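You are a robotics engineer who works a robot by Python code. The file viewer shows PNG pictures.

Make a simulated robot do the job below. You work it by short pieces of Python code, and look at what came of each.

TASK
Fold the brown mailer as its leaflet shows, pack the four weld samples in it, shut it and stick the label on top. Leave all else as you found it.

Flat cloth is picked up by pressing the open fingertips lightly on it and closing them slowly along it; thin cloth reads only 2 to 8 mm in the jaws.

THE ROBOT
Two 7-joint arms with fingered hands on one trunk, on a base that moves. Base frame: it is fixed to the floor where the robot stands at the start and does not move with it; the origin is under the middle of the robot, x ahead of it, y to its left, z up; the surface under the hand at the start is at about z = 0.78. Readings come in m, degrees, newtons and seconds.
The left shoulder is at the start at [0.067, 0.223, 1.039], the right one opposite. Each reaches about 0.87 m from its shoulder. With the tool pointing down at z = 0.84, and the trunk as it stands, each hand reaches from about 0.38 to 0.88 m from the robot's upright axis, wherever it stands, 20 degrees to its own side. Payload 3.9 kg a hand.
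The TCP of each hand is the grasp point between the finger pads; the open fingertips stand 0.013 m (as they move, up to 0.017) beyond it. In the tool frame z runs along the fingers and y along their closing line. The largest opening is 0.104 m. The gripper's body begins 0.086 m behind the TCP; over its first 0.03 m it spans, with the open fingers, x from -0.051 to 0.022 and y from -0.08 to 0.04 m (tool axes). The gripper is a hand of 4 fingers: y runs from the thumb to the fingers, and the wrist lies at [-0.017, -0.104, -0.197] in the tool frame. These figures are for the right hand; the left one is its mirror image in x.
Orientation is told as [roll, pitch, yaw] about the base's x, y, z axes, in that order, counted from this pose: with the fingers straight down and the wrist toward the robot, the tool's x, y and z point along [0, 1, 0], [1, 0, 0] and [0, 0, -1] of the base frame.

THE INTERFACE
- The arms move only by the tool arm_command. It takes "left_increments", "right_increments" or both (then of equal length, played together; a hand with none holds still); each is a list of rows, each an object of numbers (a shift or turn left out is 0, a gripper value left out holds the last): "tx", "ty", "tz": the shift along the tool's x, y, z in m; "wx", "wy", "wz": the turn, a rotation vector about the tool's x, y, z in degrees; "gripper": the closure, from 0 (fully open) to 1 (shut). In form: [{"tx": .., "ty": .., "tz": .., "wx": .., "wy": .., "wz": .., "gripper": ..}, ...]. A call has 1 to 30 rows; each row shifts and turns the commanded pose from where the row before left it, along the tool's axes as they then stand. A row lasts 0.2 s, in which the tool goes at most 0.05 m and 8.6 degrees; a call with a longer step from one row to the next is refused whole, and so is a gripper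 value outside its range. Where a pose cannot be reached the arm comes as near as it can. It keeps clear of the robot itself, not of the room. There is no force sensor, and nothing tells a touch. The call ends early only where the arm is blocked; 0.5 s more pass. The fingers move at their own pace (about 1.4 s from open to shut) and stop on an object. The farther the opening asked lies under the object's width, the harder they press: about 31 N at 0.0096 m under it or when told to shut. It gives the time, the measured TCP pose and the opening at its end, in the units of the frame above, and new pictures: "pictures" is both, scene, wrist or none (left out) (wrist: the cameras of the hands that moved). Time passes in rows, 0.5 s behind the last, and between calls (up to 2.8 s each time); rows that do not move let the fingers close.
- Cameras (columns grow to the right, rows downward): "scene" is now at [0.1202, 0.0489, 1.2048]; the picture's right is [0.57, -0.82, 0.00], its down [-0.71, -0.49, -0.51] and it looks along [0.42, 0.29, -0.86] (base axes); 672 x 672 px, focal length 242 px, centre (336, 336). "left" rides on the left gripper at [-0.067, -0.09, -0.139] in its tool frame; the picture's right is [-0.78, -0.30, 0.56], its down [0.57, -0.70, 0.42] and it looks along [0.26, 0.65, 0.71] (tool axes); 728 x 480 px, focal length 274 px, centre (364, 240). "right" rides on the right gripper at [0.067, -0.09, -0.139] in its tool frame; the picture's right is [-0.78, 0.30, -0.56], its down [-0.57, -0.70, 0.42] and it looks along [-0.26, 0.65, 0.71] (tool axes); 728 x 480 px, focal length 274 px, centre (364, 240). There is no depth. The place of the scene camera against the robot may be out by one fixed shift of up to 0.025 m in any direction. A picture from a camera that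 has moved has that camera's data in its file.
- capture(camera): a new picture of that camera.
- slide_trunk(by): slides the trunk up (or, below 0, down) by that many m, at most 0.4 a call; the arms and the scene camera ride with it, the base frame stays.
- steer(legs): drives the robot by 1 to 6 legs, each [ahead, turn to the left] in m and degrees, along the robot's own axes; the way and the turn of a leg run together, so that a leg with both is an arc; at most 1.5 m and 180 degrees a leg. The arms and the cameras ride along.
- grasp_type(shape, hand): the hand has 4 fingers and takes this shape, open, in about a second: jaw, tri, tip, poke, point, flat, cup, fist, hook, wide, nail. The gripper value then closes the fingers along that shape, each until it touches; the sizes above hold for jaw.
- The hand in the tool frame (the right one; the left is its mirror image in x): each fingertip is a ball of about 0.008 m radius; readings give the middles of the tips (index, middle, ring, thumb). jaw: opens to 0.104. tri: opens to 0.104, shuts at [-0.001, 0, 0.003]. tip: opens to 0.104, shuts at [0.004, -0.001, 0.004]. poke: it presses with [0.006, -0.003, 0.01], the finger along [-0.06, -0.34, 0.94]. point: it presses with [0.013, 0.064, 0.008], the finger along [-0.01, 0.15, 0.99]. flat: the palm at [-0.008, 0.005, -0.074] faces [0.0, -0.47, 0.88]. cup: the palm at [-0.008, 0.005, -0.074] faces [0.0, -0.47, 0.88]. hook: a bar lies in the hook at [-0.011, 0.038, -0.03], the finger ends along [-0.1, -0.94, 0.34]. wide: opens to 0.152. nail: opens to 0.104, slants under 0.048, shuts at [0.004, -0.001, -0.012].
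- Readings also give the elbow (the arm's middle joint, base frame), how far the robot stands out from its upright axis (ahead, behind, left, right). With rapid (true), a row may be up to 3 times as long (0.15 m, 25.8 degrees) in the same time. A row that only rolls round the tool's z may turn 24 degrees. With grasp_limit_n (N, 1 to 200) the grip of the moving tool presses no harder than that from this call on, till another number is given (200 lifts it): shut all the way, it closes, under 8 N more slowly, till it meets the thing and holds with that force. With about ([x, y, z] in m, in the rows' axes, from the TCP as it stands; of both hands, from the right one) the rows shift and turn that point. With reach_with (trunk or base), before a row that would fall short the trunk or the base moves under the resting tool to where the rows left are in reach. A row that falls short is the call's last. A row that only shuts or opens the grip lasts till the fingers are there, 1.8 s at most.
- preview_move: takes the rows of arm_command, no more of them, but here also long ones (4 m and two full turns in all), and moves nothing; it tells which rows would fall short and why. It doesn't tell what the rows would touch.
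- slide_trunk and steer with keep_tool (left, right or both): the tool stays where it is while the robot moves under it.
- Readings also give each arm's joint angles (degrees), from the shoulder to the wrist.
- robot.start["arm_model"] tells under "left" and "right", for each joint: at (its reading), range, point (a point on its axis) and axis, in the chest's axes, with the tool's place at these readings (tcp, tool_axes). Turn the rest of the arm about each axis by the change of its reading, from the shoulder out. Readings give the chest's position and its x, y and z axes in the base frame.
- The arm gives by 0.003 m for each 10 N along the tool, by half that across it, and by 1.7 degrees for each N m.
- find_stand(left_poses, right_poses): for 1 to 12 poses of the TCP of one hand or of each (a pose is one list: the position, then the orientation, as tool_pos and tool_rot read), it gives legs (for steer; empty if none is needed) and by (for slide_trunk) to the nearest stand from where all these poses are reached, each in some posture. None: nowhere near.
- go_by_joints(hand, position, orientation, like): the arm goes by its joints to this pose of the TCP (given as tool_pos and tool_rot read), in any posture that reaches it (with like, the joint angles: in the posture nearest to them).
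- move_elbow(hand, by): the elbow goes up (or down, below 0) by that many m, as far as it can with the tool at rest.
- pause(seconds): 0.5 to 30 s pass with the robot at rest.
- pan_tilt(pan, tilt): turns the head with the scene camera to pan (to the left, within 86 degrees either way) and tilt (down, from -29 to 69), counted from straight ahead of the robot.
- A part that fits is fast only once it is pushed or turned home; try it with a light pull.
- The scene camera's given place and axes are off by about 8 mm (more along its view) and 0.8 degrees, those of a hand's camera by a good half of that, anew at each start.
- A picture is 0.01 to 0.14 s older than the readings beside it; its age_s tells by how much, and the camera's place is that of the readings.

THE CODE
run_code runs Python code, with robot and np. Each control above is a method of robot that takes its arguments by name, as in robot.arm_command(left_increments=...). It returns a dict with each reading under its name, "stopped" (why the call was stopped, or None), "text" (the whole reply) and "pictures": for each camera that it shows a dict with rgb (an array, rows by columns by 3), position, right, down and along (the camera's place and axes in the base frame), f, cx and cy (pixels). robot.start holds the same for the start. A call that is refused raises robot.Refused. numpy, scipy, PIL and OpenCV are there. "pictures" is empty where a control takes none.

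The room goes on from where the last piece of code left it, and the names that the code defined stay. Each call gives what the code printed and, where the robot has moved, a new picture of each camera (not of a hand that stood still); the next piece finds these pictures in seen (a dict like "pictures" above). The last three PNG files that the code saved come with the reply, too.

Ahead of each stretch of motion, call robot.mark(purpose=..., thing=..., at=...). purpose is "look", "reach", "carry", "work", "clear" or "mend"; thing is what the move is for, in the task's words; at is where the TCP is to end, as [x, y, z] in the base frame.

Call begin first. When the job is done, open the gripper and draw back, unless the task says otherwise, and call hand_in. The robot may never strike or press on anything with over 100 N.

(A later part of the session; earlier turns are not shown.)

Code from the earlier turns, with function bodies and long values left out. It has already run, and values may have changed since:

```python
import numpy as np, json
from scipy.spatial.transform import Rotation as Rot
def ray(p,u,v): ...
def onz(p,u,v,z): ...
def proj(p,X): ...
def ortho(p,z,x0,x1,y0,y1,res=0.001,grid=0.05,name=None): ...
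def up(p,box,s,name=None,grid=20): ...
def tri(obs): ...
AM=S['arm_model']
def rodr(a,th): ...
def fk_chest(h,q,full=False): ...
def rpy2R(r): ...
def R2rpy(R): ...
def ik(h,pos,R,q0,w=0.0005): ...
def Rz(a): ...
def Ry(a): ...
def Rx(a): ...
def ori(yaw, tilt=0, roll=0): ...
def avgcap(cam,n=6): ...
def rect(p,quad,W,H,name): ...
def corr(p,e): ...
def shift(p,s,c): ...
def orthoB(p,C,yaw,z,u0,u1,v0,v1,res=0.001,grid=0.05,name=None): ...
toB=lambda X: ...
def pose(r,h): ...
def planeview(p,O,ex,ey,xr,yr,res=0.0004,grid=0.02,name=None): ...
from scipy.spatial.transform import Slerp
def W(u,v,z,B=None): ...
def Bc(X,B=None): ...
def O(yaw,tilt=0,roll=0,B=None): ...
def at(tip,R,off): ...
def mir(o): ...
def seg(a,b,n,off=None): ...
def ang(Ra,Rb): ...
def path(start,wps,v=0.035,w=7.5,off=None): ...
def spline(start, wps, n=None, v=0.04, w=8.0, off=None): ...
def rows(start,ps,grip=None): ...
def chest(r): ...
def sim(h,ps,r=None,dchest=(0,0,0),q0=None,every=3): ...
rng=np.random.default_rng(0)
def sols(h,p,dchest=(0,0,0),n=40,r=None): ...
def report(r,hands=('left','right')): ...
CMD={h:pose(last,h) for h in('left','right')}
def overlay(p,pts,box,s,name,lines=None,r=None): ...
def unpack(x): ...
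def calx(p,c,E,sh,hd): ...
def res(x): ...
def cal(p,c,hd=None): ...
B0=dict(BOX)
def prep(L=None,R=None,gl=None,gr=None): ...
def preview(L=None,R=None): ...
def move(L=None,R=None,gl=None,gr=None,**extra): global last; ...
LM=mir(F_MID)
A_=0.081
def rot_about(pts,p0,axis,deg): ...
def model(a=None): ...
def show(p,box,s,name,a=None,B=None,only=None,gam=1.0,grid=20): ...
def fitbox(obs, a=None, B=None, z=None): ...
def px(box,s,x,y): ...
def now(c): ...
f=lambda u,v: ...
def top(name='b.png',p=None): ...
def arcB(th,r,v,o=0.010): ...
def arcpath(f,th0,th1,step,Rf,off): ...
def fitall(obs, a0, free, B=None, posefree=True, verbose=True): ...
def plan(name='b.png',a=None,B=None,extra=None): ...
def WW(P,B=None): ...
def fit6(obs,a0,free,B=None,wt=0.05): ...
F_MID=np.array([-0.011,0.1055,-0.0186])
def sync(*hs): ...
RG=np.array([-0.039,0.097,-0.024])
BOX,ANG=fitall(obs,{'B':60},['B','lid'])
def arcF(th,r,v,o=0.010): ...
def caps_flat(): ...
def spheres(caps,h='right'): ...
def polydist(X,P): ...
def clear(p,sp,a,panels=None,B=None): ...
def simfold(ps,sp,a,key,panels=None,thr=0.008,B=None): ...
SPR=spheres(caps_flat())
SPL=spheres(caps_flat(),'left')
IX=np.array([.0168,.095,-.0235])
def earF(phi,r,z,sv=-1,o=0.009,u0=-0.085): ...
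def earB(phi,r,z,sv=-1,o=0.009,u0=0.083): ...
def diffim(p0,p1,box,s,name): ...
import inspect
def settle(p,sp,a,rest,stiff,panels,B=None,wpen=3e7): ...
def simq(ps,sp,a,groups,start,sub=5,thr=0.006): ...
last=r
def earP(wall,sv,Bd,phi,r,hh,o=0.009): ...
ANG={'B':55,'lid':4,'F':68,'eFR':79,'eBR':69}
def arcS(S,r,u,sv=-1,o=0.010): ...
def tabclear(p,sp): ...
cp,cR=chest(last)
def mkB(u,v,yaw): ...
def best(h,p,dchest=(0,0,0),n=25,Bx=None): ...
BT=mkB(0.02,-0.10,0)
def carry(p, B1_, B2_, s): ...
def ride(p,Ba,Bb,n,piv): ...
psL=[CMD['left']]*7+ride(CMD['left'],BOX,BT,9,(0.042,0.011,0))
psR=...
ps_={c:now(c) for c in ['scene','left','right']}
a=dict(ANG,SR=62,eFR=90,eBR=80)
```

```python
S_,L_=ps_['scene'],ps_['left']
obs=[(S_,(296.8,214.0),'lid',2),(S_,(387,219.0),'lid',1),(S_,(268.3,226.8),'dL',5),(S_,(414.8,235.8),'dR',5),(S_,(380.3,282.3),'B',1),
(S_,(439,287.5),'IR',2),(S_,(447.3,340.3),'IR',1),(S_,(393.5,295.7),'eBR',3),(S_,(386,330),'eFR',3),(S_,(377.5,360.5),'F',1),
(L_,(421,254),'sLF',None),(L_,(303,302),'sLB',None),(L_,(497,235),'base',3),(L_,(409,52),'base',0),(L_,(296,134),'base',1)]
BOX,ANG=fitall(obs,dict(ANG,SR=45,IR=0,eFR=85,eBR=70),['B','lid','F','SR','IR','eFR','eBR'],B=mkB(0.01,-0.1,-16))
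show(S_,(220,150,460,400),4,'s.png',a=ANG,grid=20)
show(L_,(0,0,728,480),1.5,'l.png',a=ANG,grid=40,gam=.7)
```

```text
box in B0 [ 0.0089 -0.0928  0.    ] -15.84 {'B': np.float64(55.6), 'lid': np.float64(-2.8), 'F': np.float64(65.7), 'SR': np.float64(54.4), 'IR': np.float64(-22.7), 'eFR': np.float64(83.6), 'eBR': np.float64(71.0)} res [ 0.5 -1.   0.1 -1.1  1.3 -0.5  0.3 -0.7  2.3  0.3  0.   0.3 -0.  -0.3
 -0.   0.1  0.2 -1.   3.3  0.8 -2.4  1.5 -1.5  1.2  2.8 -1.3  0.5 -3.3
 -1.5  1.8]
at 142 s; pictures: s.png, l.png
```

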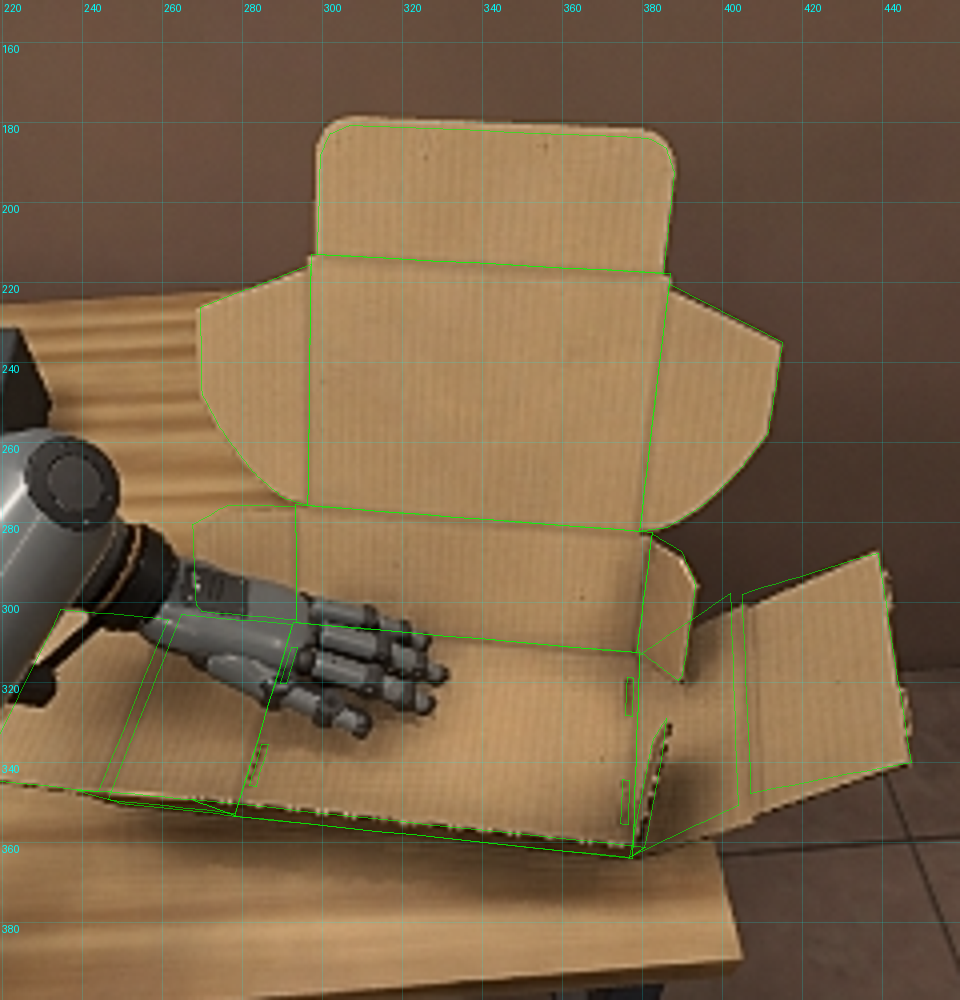

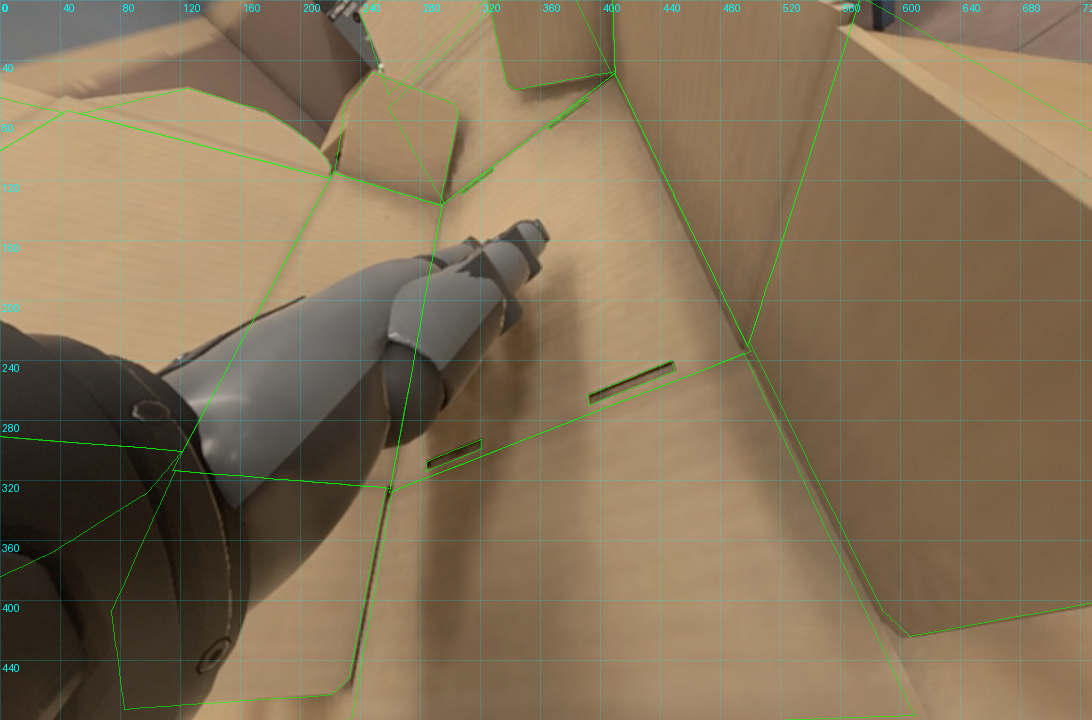

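```python
ANG.update(SR=44,IR=-4,F=67)
print(clear(pose(last,'left'),SPL,ANG,['eFL','eBL','B','dL','F']))
def caps_jaw(g):
    L=lambda a,b:np.array(a)*(1-g)+g*np.array(b); Cc=[]
    mcp=[np.array(x) for x in([.012,.022,-.066],[-.011,.024,-.066],[-.034,.02,-.068])]
    tips=[L([.012,.059,.003],[.007,.008,.004]),L([-.011,.06,.004],[-.011,.008,.004]),L([-.035,.06,0],[-.03,.008,0])]
    for n,t,m in zip(('idx','mid','ring'),tips,mcp):
        x=(t[0]+m[0])/2; pip=np.r_[x,L([.058,-.038],[.033,-.024])]; dip=np.r_[t[0],L([.065,-.013],[.019,-.007])]
        Cc+=[(n,t,dip,.008,.0085),(n+'2',dip,pip,.0085,.0095),(n+'1',pip,m,.0095,.0105),('palm',m,np.array([m[0]*.6-.006,-.052,-.113]),.012,.017)]
    t=L([0,-.06,.001],[0,-.009,.003]); ip=L([.003,-.06,-.028],[.003,-.022,-.024]); mc=L([.008,-.055,-.06],[.008,-.035,-.055])
    Cc+=[('th',t,ip,.008,.01),('th2',ip,mc,.01,.012),('thenar',mc,np.array([.008,-.04,-.095]),.012,.017)]
    Cc.append(('flange',np.array([-.017,-.066,-.146]),np.array([-.017,-.104,-.197]),.032,.048)); Cc.append(('cam',np.array([.067,-.09,-.139]),np.array([.075,-.10,-.152]),.016,.016))
    return Cc
SJ=lambda g,h='right':spheres(caps_jaw(g),h)
def wallF(F,hh,v,B=None): return W(-A_-0.001-hh*np.cos(np.radians(F)),v,hh*np.sin(np.radians(F)),B)
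for roll in (0,15,30):
  for up_ in (0.0,0.07):
    p=(wallF(67,0.052+up_,-0.005),O(0,23,roll)); print(roll,up_,best('right',p)[1])
```

```text
{'eFL': (np.float64(0.040564359452863484), np.str_('cam')), 'eBL': (np.float64(0.045470255525253245), np.str_('palm')), 'B': (np.float64(0.008117150393815713), np.str_('ring')), 'dL': (np.float64(0.07268992699251293), np.str_('palm')), 'F': (np.float64(0.05857544655308362), np.str_('th'))}
0 0.0 (27, [-11, 4, -57, 116, -61, -80, 64], [-0.49, -0.27, 0.07], [-0.26, -0.04, 0.19])
0 0.07 (21, [-12, -1, -62, 123, -65, -87, 55], [-0.49, -0.24, 0.07], [-0.29, -0.03, 0.25])
15 0.0 (24, [-24, 2, -53, 120, -63, -62, 71], [-0.55, -0.26, 0.08], [-0.27, -0.07, 0.18])
15 0.07 (16, [-28, -3, -60, 128, -67, -67, 61], [-0.56, -0.22, 0.1], [-0.3, -0.07, 0.24])
30 0.0 (21, [-23, 12, -52, 123, -58, -55, 89], [-0.55, -0.31, 0.09], [-0.28, -0.1, 0.16])
30 0.07 (12, [-29, 5, -58, 132, -61, -59, 76], [-0.58, -0.26, 0.1], [-0.31, -0.1, 0.23])
at 142 s; pictures: none, as the robot has not moved
```

```python
def jpath(h,q1,n=12,q0=None):
    cp,cR=chest(last); q0=np.array(last[h+'_joint angles'] if q0 is None else q0,float); out=[]
    for s in np.linspace(0,1,n+1):
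        f=fk_chest(h,q0+(np.array(q1)-q0)*s,True); out.append((cp+cR@f[0],cR@f[1]))
    return out
def qfor(h,p,q0):
    cp,cR=chest(last); q,e,er=ik(h,cR.T@(p[0]-cp),cR.T@p[1],np.array(q0,float)); return q,e
Rp=O(0,23,12)
for up_,rl in ((0.085,12),(0.11,12)):
    pre=(wallF(67,0.052+up_,-0.01)+np.array([0.01,0,0]),O(6,18,rl))
    for q0 in ([-28,-3,-60,128,-67,-67,61],[-20,15,-40,130,-40,-70,40]):
        q1,e=qfor('right',pre,q0); print(np.round(q1),e)
        for p in jpath('right',q1,8):
            c=clear(p,SJ(0),ANG); k=min(c,key=lambda k:c[k][0]); print('   ',np.round(Bc(p[0])*1000),k,int(c[k][0]*1000),c[k][1],tabclear(p,SJ(0)))
```

```text
[-24.  -7. -58. 133. -55. -74.  45.] 1.6068490325417972e-07
    [-124. -385.   73.] IR 72 ring (160, 'idx')
    [ -75. -302.   57.] IR 2 mid2 (102, 'idx')
    [ -35. -228.   61.] IR -9 palm (89, 'idx')
    [  -7. -169.   78.] IR -14 palm (43, 'th')
    [   7. -126.   96.] SR 6 th (40, 'th')
    [  4. -93. 109.] eFR -2 th2 (54, 'th')
    [-18. -65. 115.] F 25 th2 (66, 'th')
    [-61. -37. 118.] F 0 th (79, 'th')
    [-125.  -10.  126.] F 66 th (101, 'th')
[-17.  -1. -58. 134. -52. -79.  50.] 1.8334406326624148e-07
    [-124. -385.   73.] IR 72 ring (160, 'idx')
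    [ -68. -301.   64.] IR -4 idx2 (108, 'idx')
    [ -23. -226.   76.] IR 3 palm (99, 'th')
    [   8. -168.   98.] IR -12 thenar (58, 'th')
    [  23. -125.  119.] IR 11 flange (62, 'th')
    [ 19. -93. 130.] eFR 9 th (74, 'th')
    [ -6. -64. 131.] eFR 44 th (81, 'th')
    [-54. -35. 127.] F 11 th (88, 'th')
    [-125.  -10.  126.] F 66 th (101, 'th')
[-24.  -9. -61. 135. -58. -77.  42.] 1.8017733831455614e-07
    [-124. -385.   73.] IR 72 ring (160, 'idx')
    [ -75. -299.   56.] IR 0 mid2 (99, 'idx')
    [ -35. -222.   61.] IR -8 palm (88, 'idx')
    [  -8. -160.   81.] IR -12 thenar (39, 'th')
    [   5. -116.  104.] eFR 2 th (47, 'th')
    [  0. -85. 121.] eFR 9 th2 (66, 'th')
    [-24. -59. 132.] F 32 th (82, 'th')
    [-69. -33. 139.] F 20 th (99, 'th')
    [-135.  -10.  149.] F 83 ring (125, 'th')
[-15.  -2. -61. 136. -53. -85.  49.] 8.151179581771342e-07
    [-124. -385.   73.] IR 72 ring (160, 'idx')
    [ -65. -297.   66.] IR -9 idx2 (107, 'idx')
    [ -18. -220.   82.] IR 6 palm (96, 'th')
    [  13. -160.  109.] IR -10 th (63, 'th')
    [  27. -117.  135.] eFR 17 th2 (77, 'th')
    [ 21. -86. 150.] eFR 27 th (93, 'th')
    [ -7. -58. 154.] F 58 th (103, 'th')
    [-60. -32. 150.] F 31 th (110, 'th')
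    [-135.  -10.  149.] F 83 ring (125, 'th')
at 142 s; pictures: none, as the robot has not moved
```

```python
pre=(wallF(67,0.052+0.09,-0.01)+np.array([0.012,0,0]),O(6,16,12))
q1,e=qfor('right',pre,[-20,5,-50,130,-50,-70,45]); print(np.round(q1))
p0=pose(last,'right')
for dz,du,tl,yw in ((0.12,0.03,25,75),(0.16,0.04,30,70),(0.19,0.05,30,65)):
    st=(p0[0]+Rz(BOX['yaw'])@np.array([du,0.03,dz]),O(yw,tl,0))
    q0=sim('right',path(CMD['right'],[st]),every=100)
    for p in jpath('right',q1,8,q0):
        c=clear(p,SJ(0),ANG); k=min(c,key=lambda k:c[k][0]); print('   ',np.round(Bc(p[0])*1000),k,int(c[k][0]*1000),c[k][1],tabclear(p,SJ(0)))
```

```text
[-19.  -5. -58. 134. -52. -80.  45.]
right 0 [-30.  37.  37. 107. -73.  95.  98.] 0.0 0.0 elbow [-0.46 -0.51  0.16] wrist [-0.13 -0.55  0.25]
right 3 [-25.  41.  42. 113. -68.  91. 114.] 0.0 0.0 elbow [-0.43 -0.52  0.17] wrist [-0.12 -0.53  0.33]
    [ -94. -357.  193.] IR 104 idx (240, 'idx')
    [ -44. -287.  183.] IR 75 th (205, 'th')
    [  -4. -229.  185.] IR 14 th (160, 'th')
    [  25. -184.  188.] IR 34 th (136, 'th')
    [  38. -149.  184.] IR 39 flange (124, 'th')
    [  34. -118.  171.] eFR 39 th (113, 'th')
    [  5. -83. 151.] eFR 44 th (102, 'th')
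    [-48. -45. 135.] F 21 th (97, 'th')
    [-125.  -10.  131.] F 69 th (107, 'th')
right 0 [-30.  37.  37. 107. -73.  95.  98.] 0.0 0.0 elbow [-0.46 -0.51  0.16] wrist [-0.13 -0.55  0.25]
right 4 [-24.  41.  45. 114. -65.  87. 120.] 0.0 0.0 elbow [-0.42 -0.52  0.17] wrist [-0.13 -0.54  0.35]
    [ -84. -357.  233.] IR 145 idx (282, 'idx')
    [ -33. -295.  222.] IR 94 th (234, 'th')
    [   7. -242.  217.] IR 45 th (191, 'th')
    [  35. -200.  211.] IR 45 th (161, 'th')
    [  47. -165.  198.] IR 47 flange (138, 'th')
    [  40. -129.  177.] eFR 48 th (121, 'th')
    [ 10. -90. 153.] eFR 42 th (104, 'th')
    [-47. -47. 135.] F 22 th (97, 'th')
    [-125.  -10.  131.] F 69 th (107, 'th')
right 0 [-30.  37.  37. 107. -73.  95.  98.] 0.0 0.0 elbow [-0.46 -0.51  0.16] wrist [-0.13 -0.55  0.25]
right 5 [-23.  44.  48. 116. -65.  84. 127.] 0.0 0.0 elbow [-0.41 -0.53  0.18] wrist [-0.14 -0.53  0.38]
    [ -74. -357.  263.] IR 173 idx (311, 'idx')
    [ -25. -299.  249.] IR 115 th (257, 'th')
    [  14. -250.  241.] IR 69 th (214, 'th')
    [  41. -211.  230.] IR 56 th (182, 'th')
    [  52. -176.  211.] IR 57 flange (153, 'th')
    [  45. -140.  185.] eBR 55 th (128, 'th')
    [ 13. -97. 156.] eFR 39 th (107, 'th')
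    [-45. -51. 135.] F 23 th (98, 'th')
    [-125.  -10.  131.] F 69 th (107, 'th')
at 142 s; pictures: none, as the robot has not moved
```

```python
pre=(wallF(67,0.052+0.10,-0.01)+np.array([0.016,0,0]),O(6,16,12))
q1,e=qfor('right',pre,[-20,5,-50,130,-50,-70,45])
st=(p0[0]+Rz(BOX['yaw'])@np.array([0.04,0.03,0.17]),O(70,30,0))
robot.mark(purpose='reach',thing='front wall of the mailer',at=list(map(float,wallF(67,0.052,-0.01))))
r=move(R=path(CMD['right'],[st],v=0.045))
last=robot.grasp_type(shape='jaw',hand='right')
def rpy(R): return [float(x) for x in R2rpy(R)]
try:
    last=robot.go_by_joints(hand='right',position=list(map(float,pre[0])),orientation=rpy(pre[1]),like=list(map(float,q1)))
    CMD['right']=pre; report(last)
except robot.Refused as e: print('refused',e)
ps_={c:now(c) for c in ['scene','left','right']}
show(ps_['scene'],(220,200,500,480),3.5,'s.png',a=ANG,grid=20)
show(ps_['right'],(0,0,728,480),1.5,'r.png',a=ANG,grid=40,gam=.8)
```

```text
t 144.2 stopped None
  >> right joints allow a turn about the tool's z of: [50.0, -290.0]
left err mm [ 0.6 -6.8 14.1] deg 5.5 w 0.0 q [ 32.  24. -26.  86.  73. -82. -58.]
   tips(box mm) [[13, 19, 12], [43, 13, 7], [67, 30, 10], [-22, 53, 32]] tool [[-16.4, 94.8, -24.2], [11.3, 106.8, -19.3], [38.7, 96.8, -23.6], [-42.8, 55.7, -46.8]]
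right err mm [ 0.2  1.4 -3. ] deg 0.5 w 0.0 q [-23.  41.  46. 114. -64.  88. 121.]
   tips(box mm) [[-75, -284, 309], [-46, -282, 312], [-23, -301, 310], [-114, -318, 309]] tool [[15.6, 95.0, -24.0], [-10.7, 106.5, -20.2], [-38.7, 96.7, -23.3], [41.1, 56.1, -46.5]]
refused it found no way there; nothing moved
at 145 s; pictures: scene, right, s.png, r.png
```

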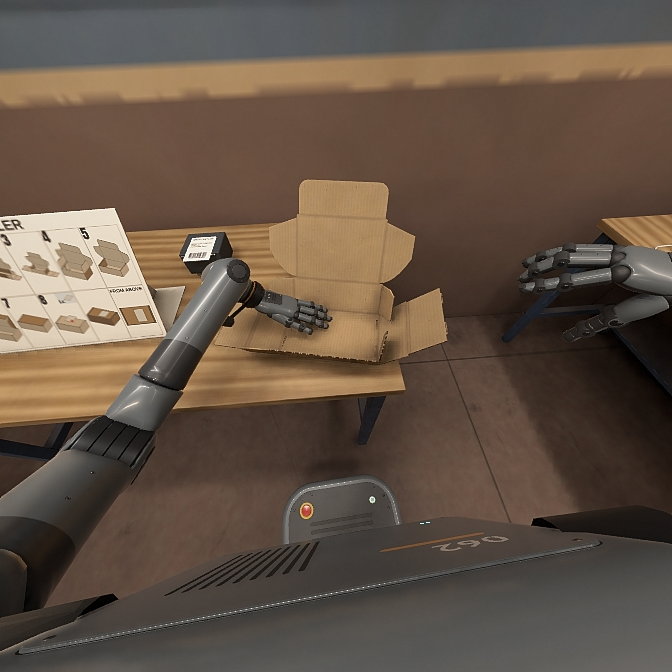

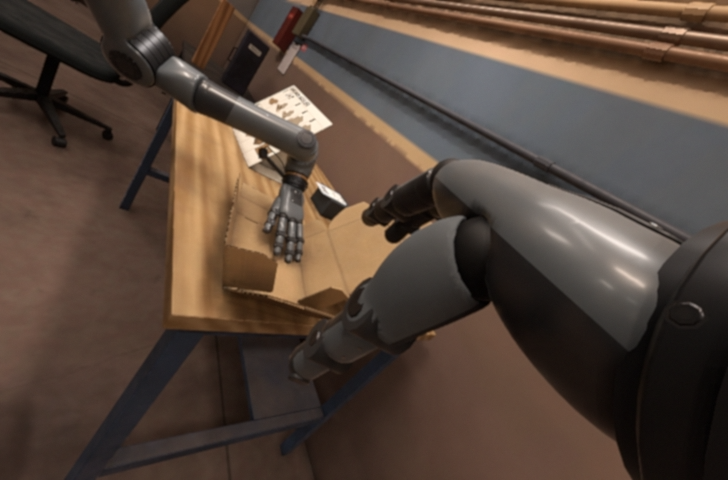

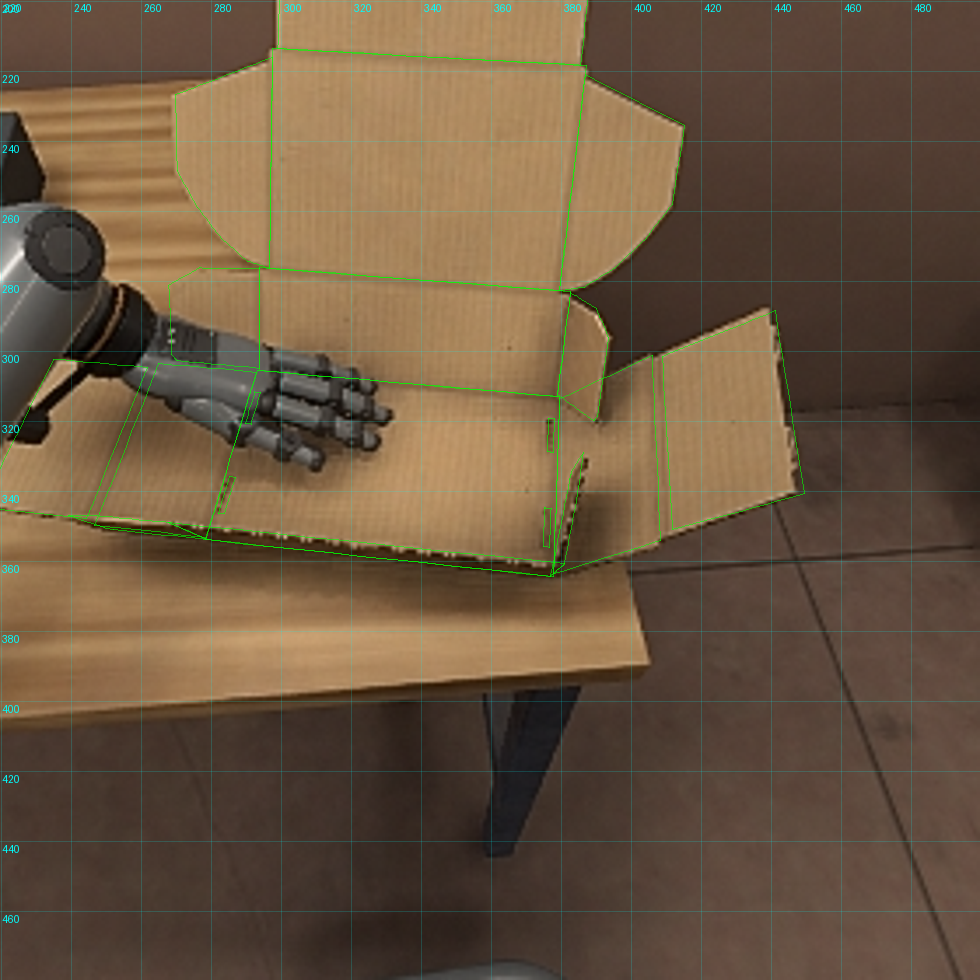

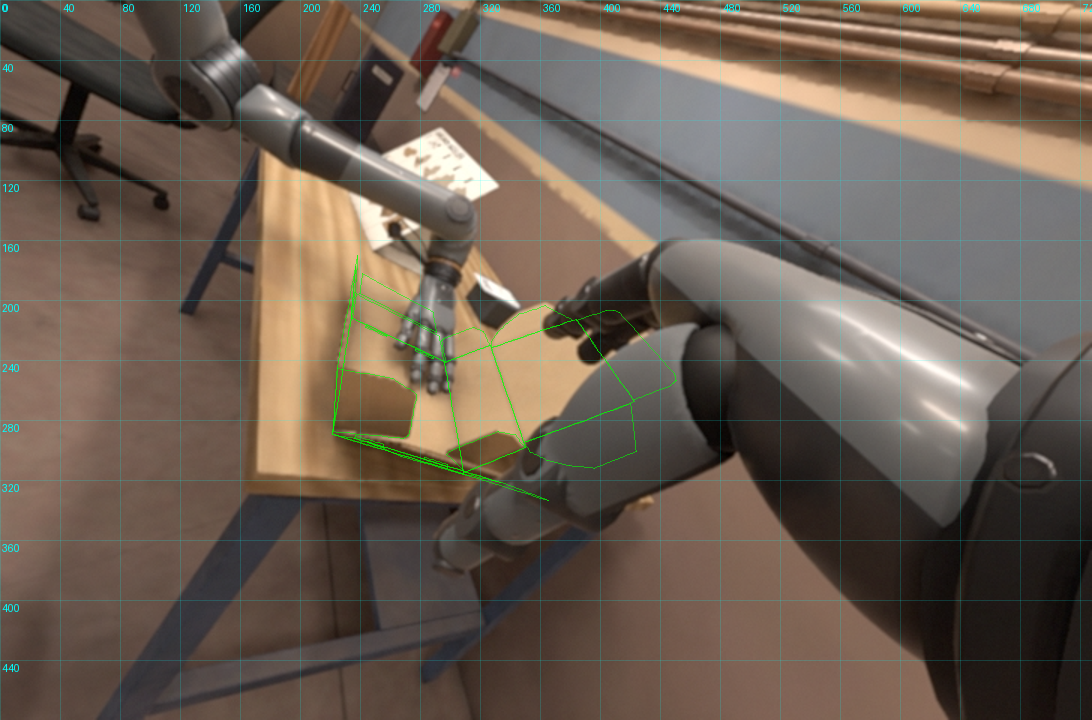

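```python
print(last['right_fingertips'], last['right_gripper_width'])
pin=(wallF(67,0.052,-0.01),O(0,23,12))
for tg in ([pre],[pre,pin]):
    preview(R=path(CMD['right'],tg,v=0.045,w=8))
print(robot.find_stand(right_poses=[list(map(float,pre[0]))+rpy(pre[1]),list(map(float,pin[0]))+rpy(pin[1])])['text'])
```

```text
[[0.0117, 0.0598, 0.0023], [-0.0108, 0.0615, 0.0031], [-0.0354, 0.0671, -0.0032], [0.0086, -0.0527, 0.0036]] 0.0998
rows 9 right hand would fall short: row 5, 6, 7, 8, 9 (row 5: joint 1, 4, 7 at its end (1 is at the shoulder); short by 0.039 m and 7.0 degrees; another posture of the arm reaches the last pose; with reach_with the robot looks for a place from which the rows are in reach)
right fingertips at the last pose, as now bent (base frame): [[0.31, 0.114, 0.938], [0.315, 0.092, 0.931], [0.321, 0.067, 0.934], [0.203, 0.104, 0.905]]
rows 12 right hand would fall short: row 5, 6, 7, 8, 9, 10, 11 (row 5: joint 1, 4, 7 at its end (1 is at the shoulder); short by 0.039 m and 7.0 degrees; another posture of the arm reaches the last pose; with reach_with the robot looks for a place from which the rows are in reach)
right fingertips at the last pose, as now bent (base frame): [[0.332, 0.107, 0.852], [0.335, 0.085, 0.846], [0.338, 0.06, 0.85], [0.229, 0.111, 0.807]]
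legs: []
by: 0.0
at 145 s; pictures: scene
```

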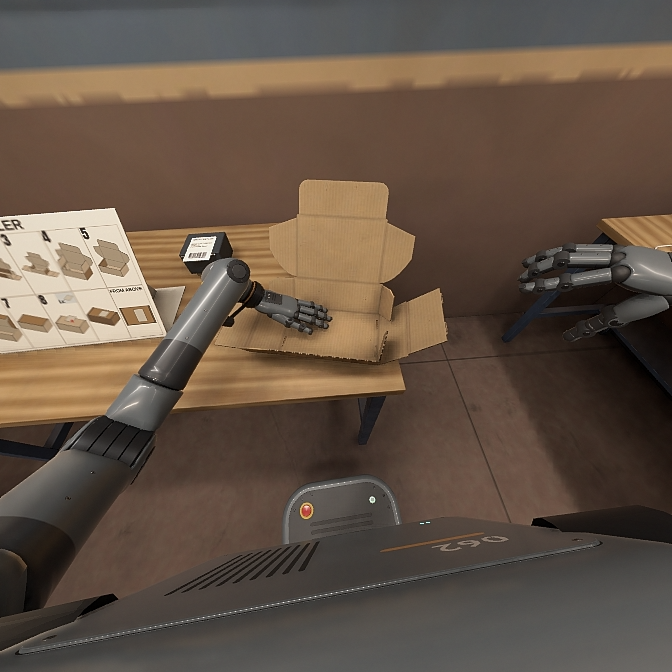

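```python
sync('right')
def resample(ps,v=0.045,w=8.0):
    c=np.r_[0,np.cumsum([max(np.linalg.norm(ps[i+1][0]-ps[i][0])/v,ang(ps[i][1],ps[i+1][1])/w,1e-6) for i in range(len(ps)-1)])]
    n=int(np.ceil(c[-1])); sk=np.arange(1,n+1)/n*c[-1]; sk[-1]=c[-1]; P=np.array([p[0] for p in ps]); fr=Slerp(c,Rot.from_matrix([p[1] for p in ps]))
    return [(np.array([np.interp(s,c,P[:,k]) for k in range(3)]),fr(s).as_matrix()) for s in sk]
def fixends(ps,a,b):
    n=len(ps)-1; out=[]
    d0=a[0]-ps[0][0]; d1=b[0]-ps[-1][0]; r0=Rot.from_matrix(a[1]@ps[0][1].T).as_rotvec(); r1=Rot.from_matrix(b[1]@ps[-1][1].T).as_rotvec()
    for i,p in enumerate(ps):
        s=i/n; out.append((p[0]+d0*(1-s)+d1*s,Rot.from_rotvec(r0*(1-s)+r1*s).as_matrix()@p[1]))
    return out
for q00 in ([-20,5,-50,130,-50,-70,45],[0,20,-50,130,-50,-80,70]):
    q1,e=qfor('right',pre,q00); print(np.round(q1))
    ps=resample(fixends(jpath('right',q1,60),CMD['right'],pre))
    print(len(ps)); preview(R=ps+path(pre,[pin]))
```

```text
[-17.  -5. -58. 135. -51. -82.  45.]
15
rows 18 every row is in reach
right fingertips at the last pose, as now bent (base frame): [[0.333, 0.104, 0.853], [0.335, 0.082, 0.847], [0.338, 0.057, 0.85], [0.229, 0.108, 0.807]]
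[ -1.  10. -59. 137. -41. -95.  60.]
16
rows 19 every row is in reach
right fingertips at the last pose, as now bent (base frame): [[0.332, 0.104, 0.852], [0.334, 0.082, 0.846], [0.338, 0.057, 0.85], [0.229, 0.108, 0.807]]
at 145 s; pictures: scene
```

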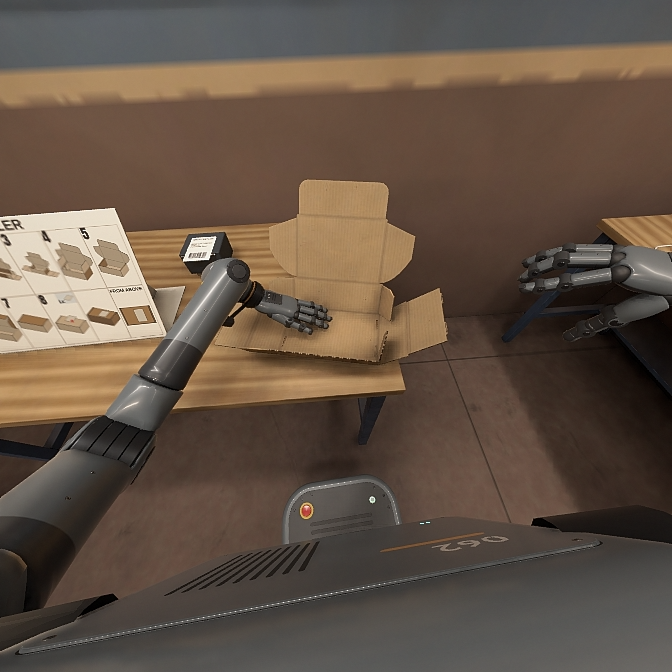

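```python
q1,e=qfor('right',pre,[-20,5,-50,130,-50,-70,45])
pre2=(wallF(67,0.052+0.05,-0.01),O(0,23,12))
dense=fixends(jpath('right',q1,60),CMD['right'],pre)
dense=dense[:56]+spline(dense[55],[pre2],n=10)
ps=resample(dense)
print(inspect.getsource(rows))
for i,p in enumerate(ps):
    g=min(0.5,i*0.06); c=clear(p,SJ(g),ANG); k=min(c,key=lambda k:c[k][0]); print('   ',np.round(Bc(p[0])*1000),k,int(c[k][0]*1000),c[k][1])
preview(R=ps+[pin])
```

```text
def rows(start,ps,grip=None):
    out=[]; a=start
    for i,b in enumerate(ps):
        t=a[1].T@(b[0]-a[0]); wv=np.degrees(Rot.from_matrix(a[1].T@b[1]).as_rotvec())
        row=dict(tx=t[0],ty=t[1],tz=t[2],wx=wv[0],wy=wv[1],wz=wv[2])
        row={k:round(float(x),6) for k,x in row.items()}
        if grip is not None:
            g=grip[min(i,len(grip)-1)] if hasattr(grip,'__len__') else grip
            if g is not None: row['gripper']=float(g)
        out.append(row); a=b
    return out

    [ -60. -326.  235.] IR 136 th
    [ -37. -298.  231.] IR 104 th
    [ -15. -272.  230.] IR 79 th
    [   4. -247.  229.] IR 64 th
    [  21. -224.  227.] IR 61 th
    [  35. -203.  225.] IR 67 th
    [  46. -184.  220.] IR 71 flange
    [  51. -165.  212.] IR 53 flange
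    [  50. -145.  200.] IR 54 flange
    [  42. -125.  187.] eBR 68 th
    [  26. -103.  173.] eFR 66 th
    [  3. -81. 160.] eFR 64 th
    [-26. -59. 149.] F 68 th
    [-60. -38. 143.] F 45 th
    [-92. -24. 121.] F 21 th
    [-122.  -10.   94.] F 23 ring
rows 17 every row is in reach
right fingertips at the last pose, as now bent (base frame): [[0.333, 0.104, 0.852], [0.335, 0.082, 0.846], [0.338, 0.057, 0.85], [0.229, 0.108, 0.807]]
at 145 s; pictures: scene
```

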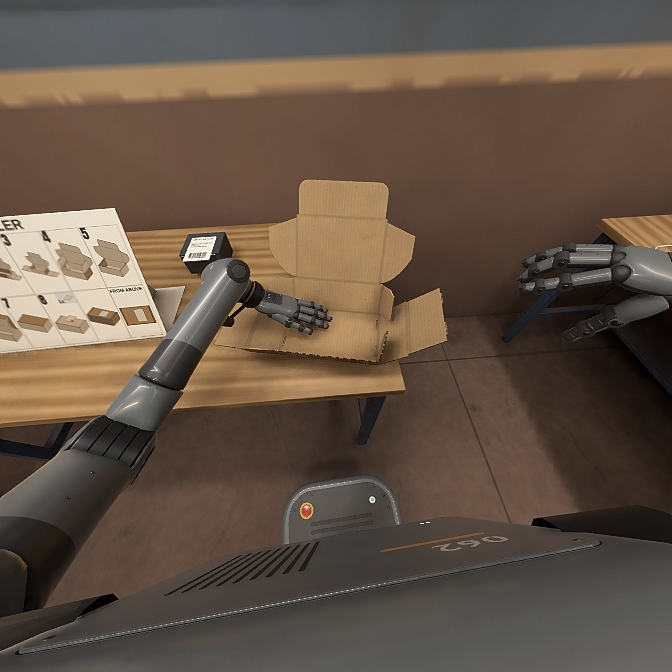

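```python
robot.mark(purpose='reach',thing='front wall of the mailer',at=list(map(float,pin[0])))
r=move(R=ps,gr=0.5)
ps_={c:now(c) for c in ['scene','left','right']}
show(ps_['scene'],(220,220,480,480),3.5,'s.png',a=ANG,grid=20)
show(ps_['right'],(0,0,728,480),1.5,'r.png',a=ANG,grid=40,gam=.8)
```

```text
t 149.3 stopped None
  >> right joints allow a turn about the tool's z of: [30.0, -60.0]
left err mm [ 0.9 -6.5 14.2] deg 5.4 w 0.0 q [ 32.  24. -26.  86.  73. -82. -58.]
   tips(box mm) [[13, 19, 12], [43, 14, 7], [67, 30, 10], [-21, 53, 32]] tool [[-16.4, 94.8, -24.2], [11.3, 106.8, -19.3], [38.7, 96.8, -23.6], [-42.8, 55.7, -46.8]]
right err mm [1.  0.2 1.6] deg 0.4 w 0.0515 q [ -7.  12. -62. 128. -55. -85.  72.]
   tips(box mm) [[-88, -2, 108], [-88, -22, 104], [-89, -44, 102], [-152, -7, 80]] tool [[10.1, 34.4, 2.7], [-10.8, 34.5, 3.4], [-32.4, 33.9, 0.3], [0.0, -35.0, 2.7]]
at 149 s; pictures: scene, right, s.png, r.png
```

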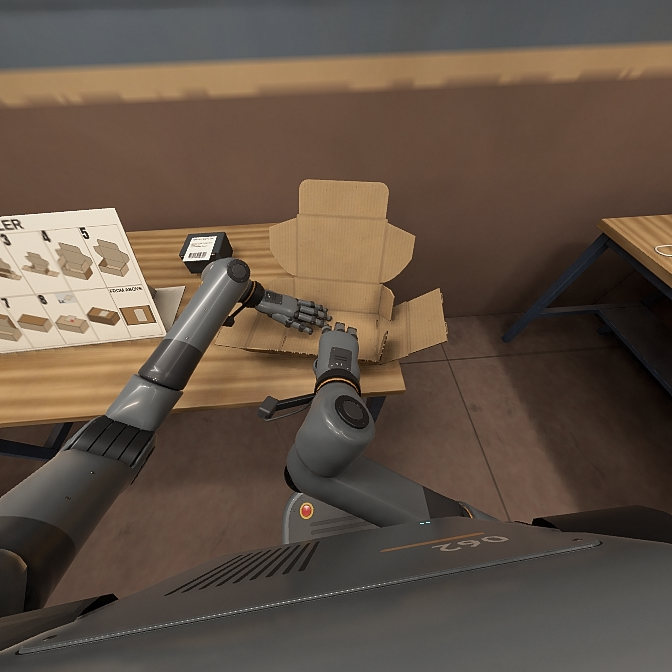

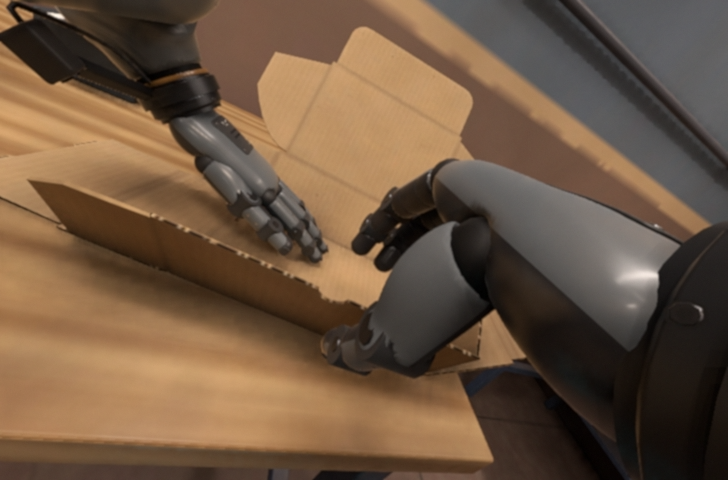

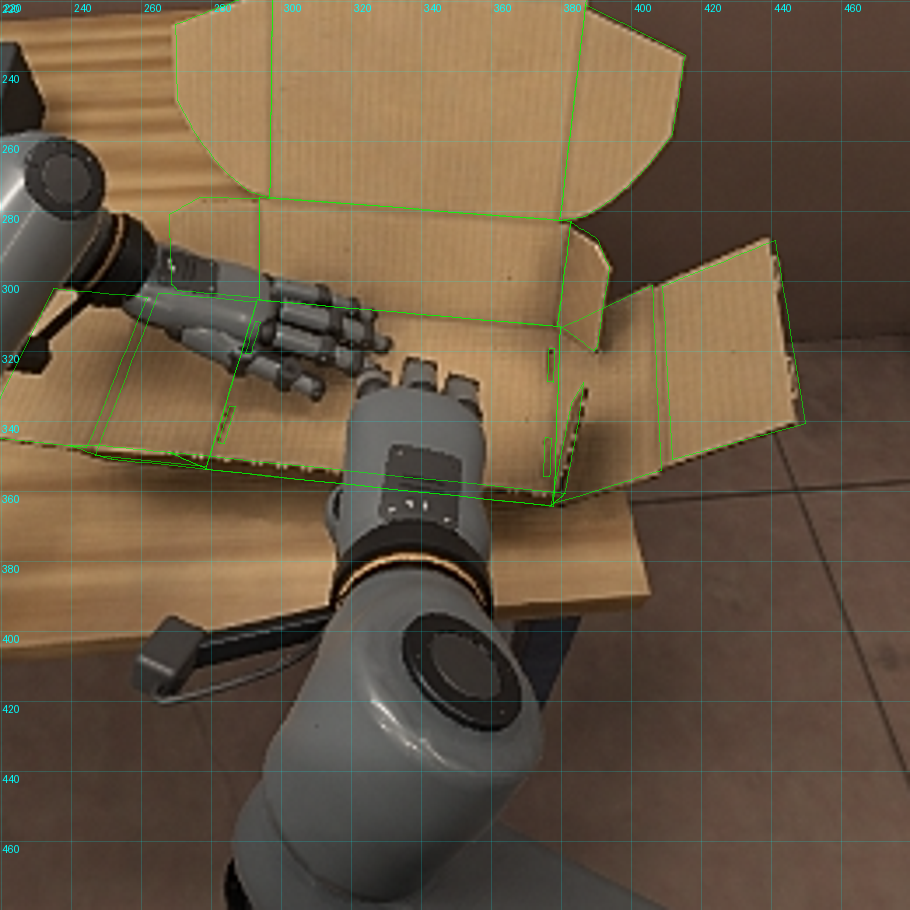

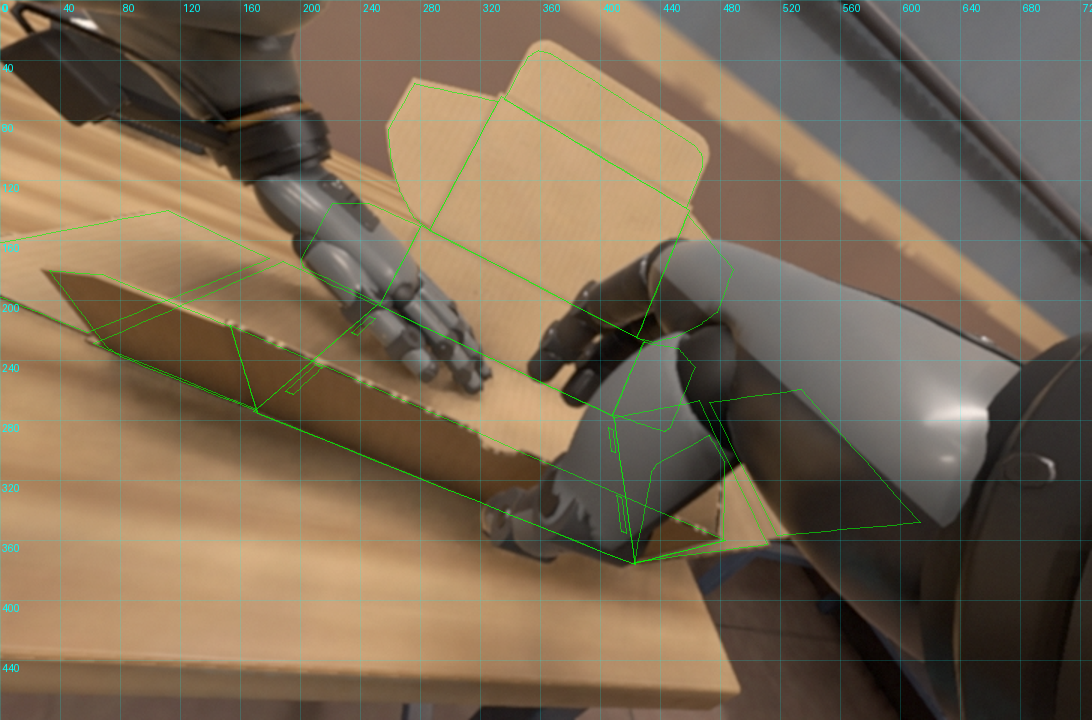

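```python
pin=(wallF(67,0.050,-0.01),O(0,23,12))
ps=path(CMD['right'],[pin],v=0.02)
r=move(R=ps+[pin],gr=[0.55,0.62,0.7,1.0],grasp_limit_n=25)
ps_={c:now(c) for c in ['scene','left','right']}
show(ps_['left'],(0,0,728,480),1.5,'l.png',a=ANG,grid=40,gam=.8)
show(ps_['right'],(0,0,728,480),1.5,'r.png',a=ANG,grid=40,gam=.8)
```

```text
t 152.2 stopped None
  >> right joints allow a turn about the tool's z of: [40.0, -360.0]
left err mm [ 0.3 -7.3 14.1] deg 5.4 w 0.0 q [ 32.  24. -26.  86.  73. -82. -58.]
   tips(box mm) [[13, 18, 12], [42, 13, 7], [67, 29, 10], [-22, 52, 32]] tool [[-16.4, 94.8, -24.2], [10.8, 106.0, -19.6], [38.7, 96.8, -23.6], [-42.8, 55.7, -46.8]]
right err mm [ 1.3 -1.7 -1.7] deg 0.3 w 0.0 q [ -8.  16. -59. 122. -53. -78.  79.]
   tips(box mm) [[-93, -4, 45], [-93, -23, 42], [-91, -42, 43], [-106, -11, 40]] tool [[7.8, 6.4, 4.1], [-11.2, 6.4, 3.2], [-30.2, 10.5, -0.5], [-0.3, -6.8, 1.3]]
at 152 s; pictures: scene, right, l.png, r.png
```

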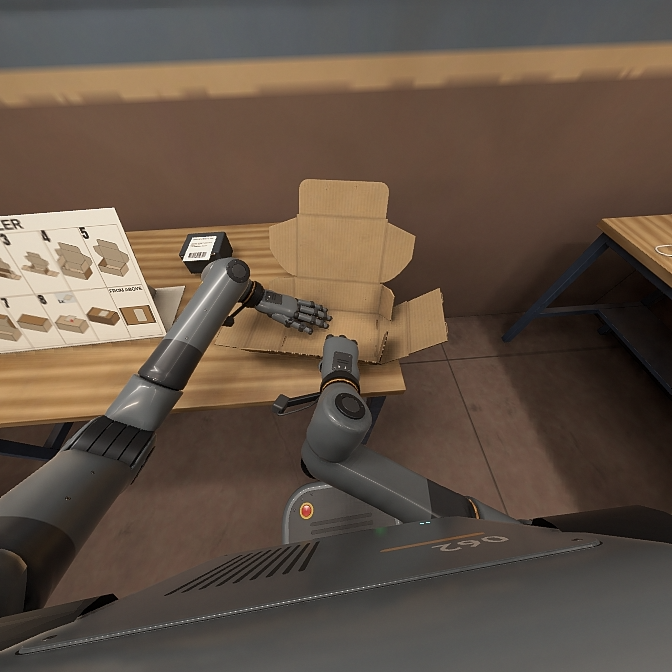

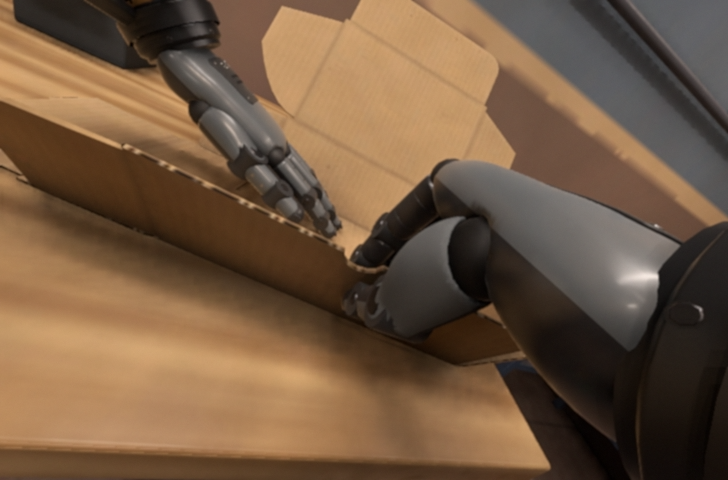

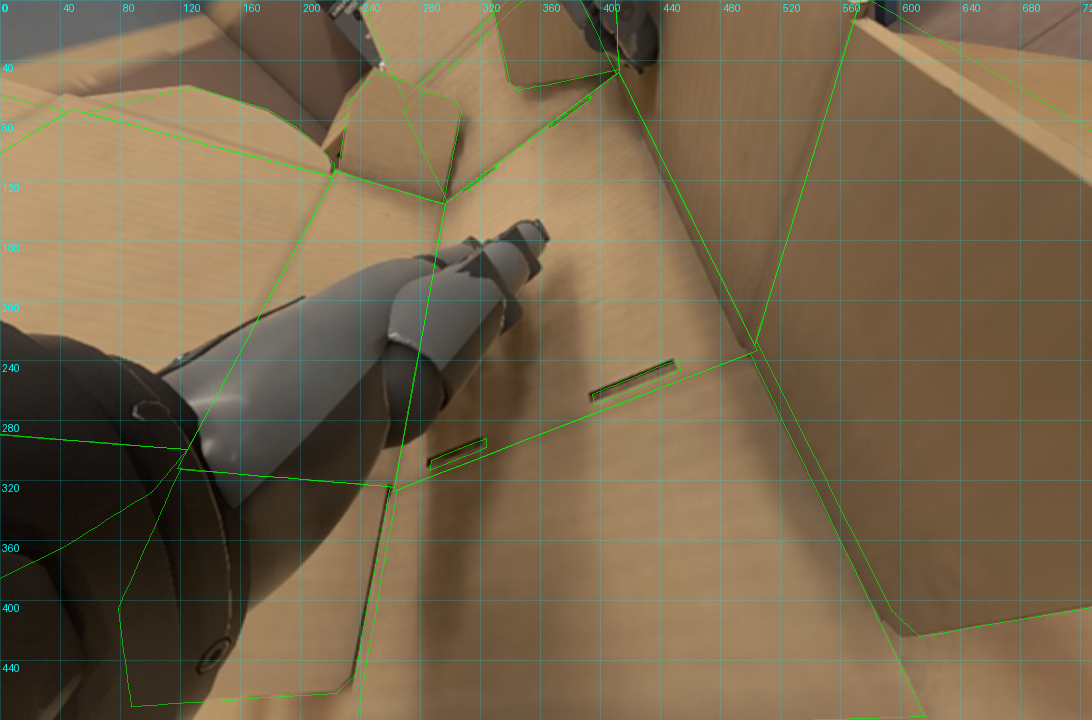

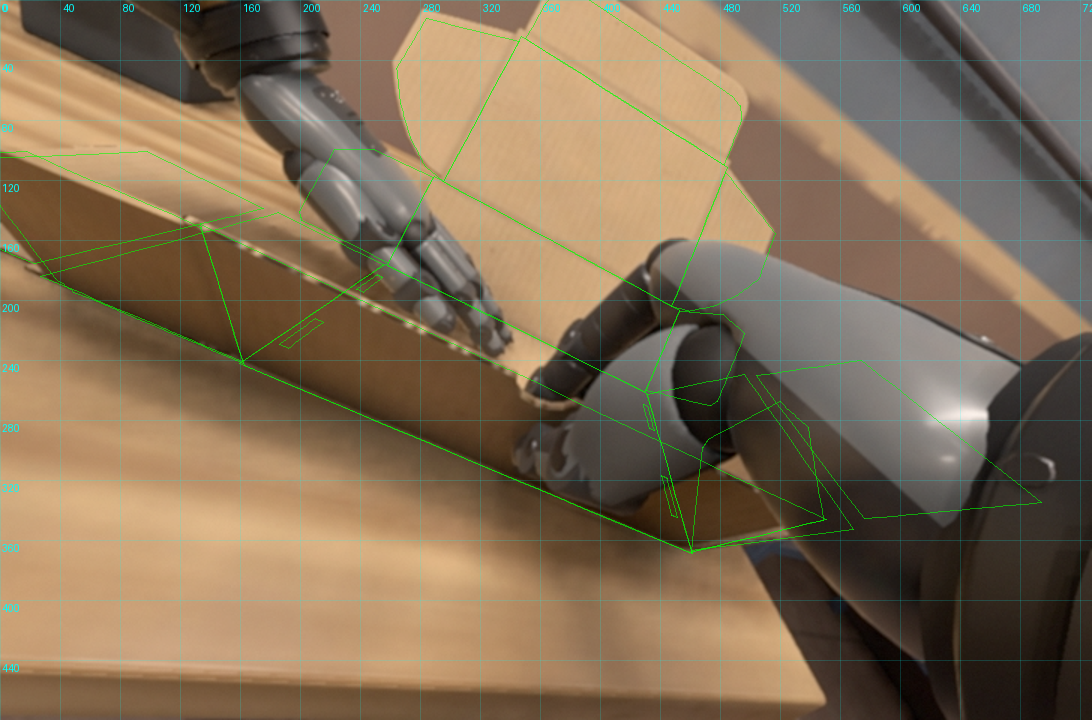

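```python
BOLD=BOX; BT=mkB(0.0,-0.10,5)
LR=mir(RG); LI=mir(IX)
BOX=BT
def touch(p,sp,a,key,dirn,gap=0.0):
    # slide the hand along dirn until it just touches the panel
    p=(p[0].copy(),p[1])
    for _ in range(6):
        d=clear(p,sp,a,[key])[key][0]-gap
        if abs(d)<2e-4: break
        p=(p[0]+dirn*d,p[1])
    return p
def earSweep(wall,sv,Bd,phis,Rf,off,r,hh,sp,a,verbose=True):
    key='e'+wall+('L' if sv>0 else 'R'); out=[]
    for i,ph in enumerate(phis):
        s=(ph-phis[0])/(phis[-1]-phis[0]); rr=r(s) if callable(r) else r
        P=earP(wall,sv,Bd,ph,rr,hh,0.03); dirn=(earP(wall,sv,Bd,ph,rr,hh,0)-P)/0.03
        aa=dict(a,**{key:ph}); p=touch(at(P,Rf(s),off),sp,aa,key,dirn); out.append(p)
        if verbose:
            c=clear(p,sp,aa); print(round(ph),np.round(Bc(p[0]+p[1]@LM)*1000),{k:(int(d*1000),str(w)) for k,(d,w) in c.items() if d<0.012})
    return out
phis=np.linspace(0,134,11)
psF=earSweep('F',1,67,phis,lambda s:O(-50-40*s,0+5*s,0),LM,lambda s:0.056-0.004*s,0.042,SPL,ANG)
print()
psB=earSweep('B',1,55,np.linspace(0,125,11),lambda s:O(-112+40*s,0,10),LM,lambda s:0.05,0.042,SPL,dict(ANG,eFL=75))
sim('left',psF); sim('left',psB)
BOX=BOLD
```

```text
0 [-120.  177.   29.] {'eFL': (0, 'ring')}
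13 [-101.  180.   37.] {'eFL': (0, 'ring')}
27 [-83. 175.  45.] {'eFL': (0, 'mid')}
40 [-72. 170.  50.] {'eFL': (0, 'mid')}
54 [-62. 162.  54.] {'eFL': (0, 'mid')}
67 [-55. 151.  57.] {'eFL': (0, 'mid')}
80 [-50. 140.  59.] {'eFL': (0, 'mid')}
94 [-48. 127.  60.] {'eFL': (0, 'mid')}
107 [-48. 116.  60.] {'eFL': (0, 'idx')}
121 [-49. 107.  59.] {'eFL': (0, 'idx')}
134 [-52.  98.  58.] {'eFL': (0, 'idx')}

0 [128. 172.  18.] {'eBL': (0, 'idx')}
12 [116. 176.  27.] {'eBL': (0, 'idx')}
25 [103. 176.  36.] {'eBL': (0, 'idx')}
38 [ 91. 172.  44.] {'eBL': (0, 'idx')}
50 [ 81. 164.  51.] {'eBL': (0, 'idx')}
62 [ 73. 153.  57.] {'eBL': (0, 'idx')}
75 [ 68. 144.  61.] {'eBL': (0, 'mid')}
88 [ 65. 133.  63.] {'eBL': (0, 'mid')}
100 [ 63. 122.  64.] {'eBL': (0, 'mid')}
112 [ 64. 111.  63.] {'eBL': (0, 'mid')}
125 [ 67. 100.  61.] {'eBL': (0, 'mid')}
left 0 [ -29.  -23.   -6.  144.   10. -103.  -58.] 0.024 5.1 elbow [-0.52  0.2   0.11] wrist [-0.21  0.34  0.2 ]
left 1 [ -22.  -23.   -0.  144.   14. -108.  -61.] 0.012 2.8 elbow [-0.49  0.2   0.1 ] wrist [-0.2   0.35  0.21]
left 3 [ -13.  -21.    6.  141.   19. -113.  -63.] 0.0 0.0 elbow [-0.45  0.21  0.09] wrist [-0.17  0.36  0.22]
left 6 [  -3.  -10.    6.  133.   33. -115.  -59.] 0.0 0.0 elbow [-0.41  0.26  0.07] wrist [-0.1   0.35  0.23]
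left 9 [   3.   -3.    4.  125.   43. -115.  -61.] 0.0 0.0 elbow [-0.37  0.29  0.07] wrist [-0.06  0.33  0.22]
left 10 [   5.   -1.    3.  123.   46. -115.  -62.] 0.0 0.0 elbow [-0.36  0.3   0.07] wrist [-0.05  0.32  0.22]
left 0 [ 47.  33. -20.  56.  80. -91. -98.] 0.0 0.0 elbow [-0.17  0.4   0.22] wrist [0.18 0.38 0.2 ]
left 3 [ 28.  39. -13.  88.  78. -88. -75.] 0.0 0.0 elbow [-0.24  0.45  0.18] wrist [0.1  0.38 0.22]
left 6 [ 17.  39. -12. 108.  70. -83. -55.] 0.0 0.0 elbow [-0.29  0.47  0.15] wrist [0.03 0.35 0.24]
left 9 [ 12.  36. -15. 118.  56. -79. -38.] 0.0 0.0 elbow [-0.31  0.46  0.13] wrist [-0.01  0.31  0.24]
left 10 [ 12.  34. -17. 120.  51. -78. -32.] 0.0 0.0 elbow [-0.32  0.45  0.13] wrist [-0.02  0.29  0.24]
at 152 s; pictures: none, as the robot has not moved
```

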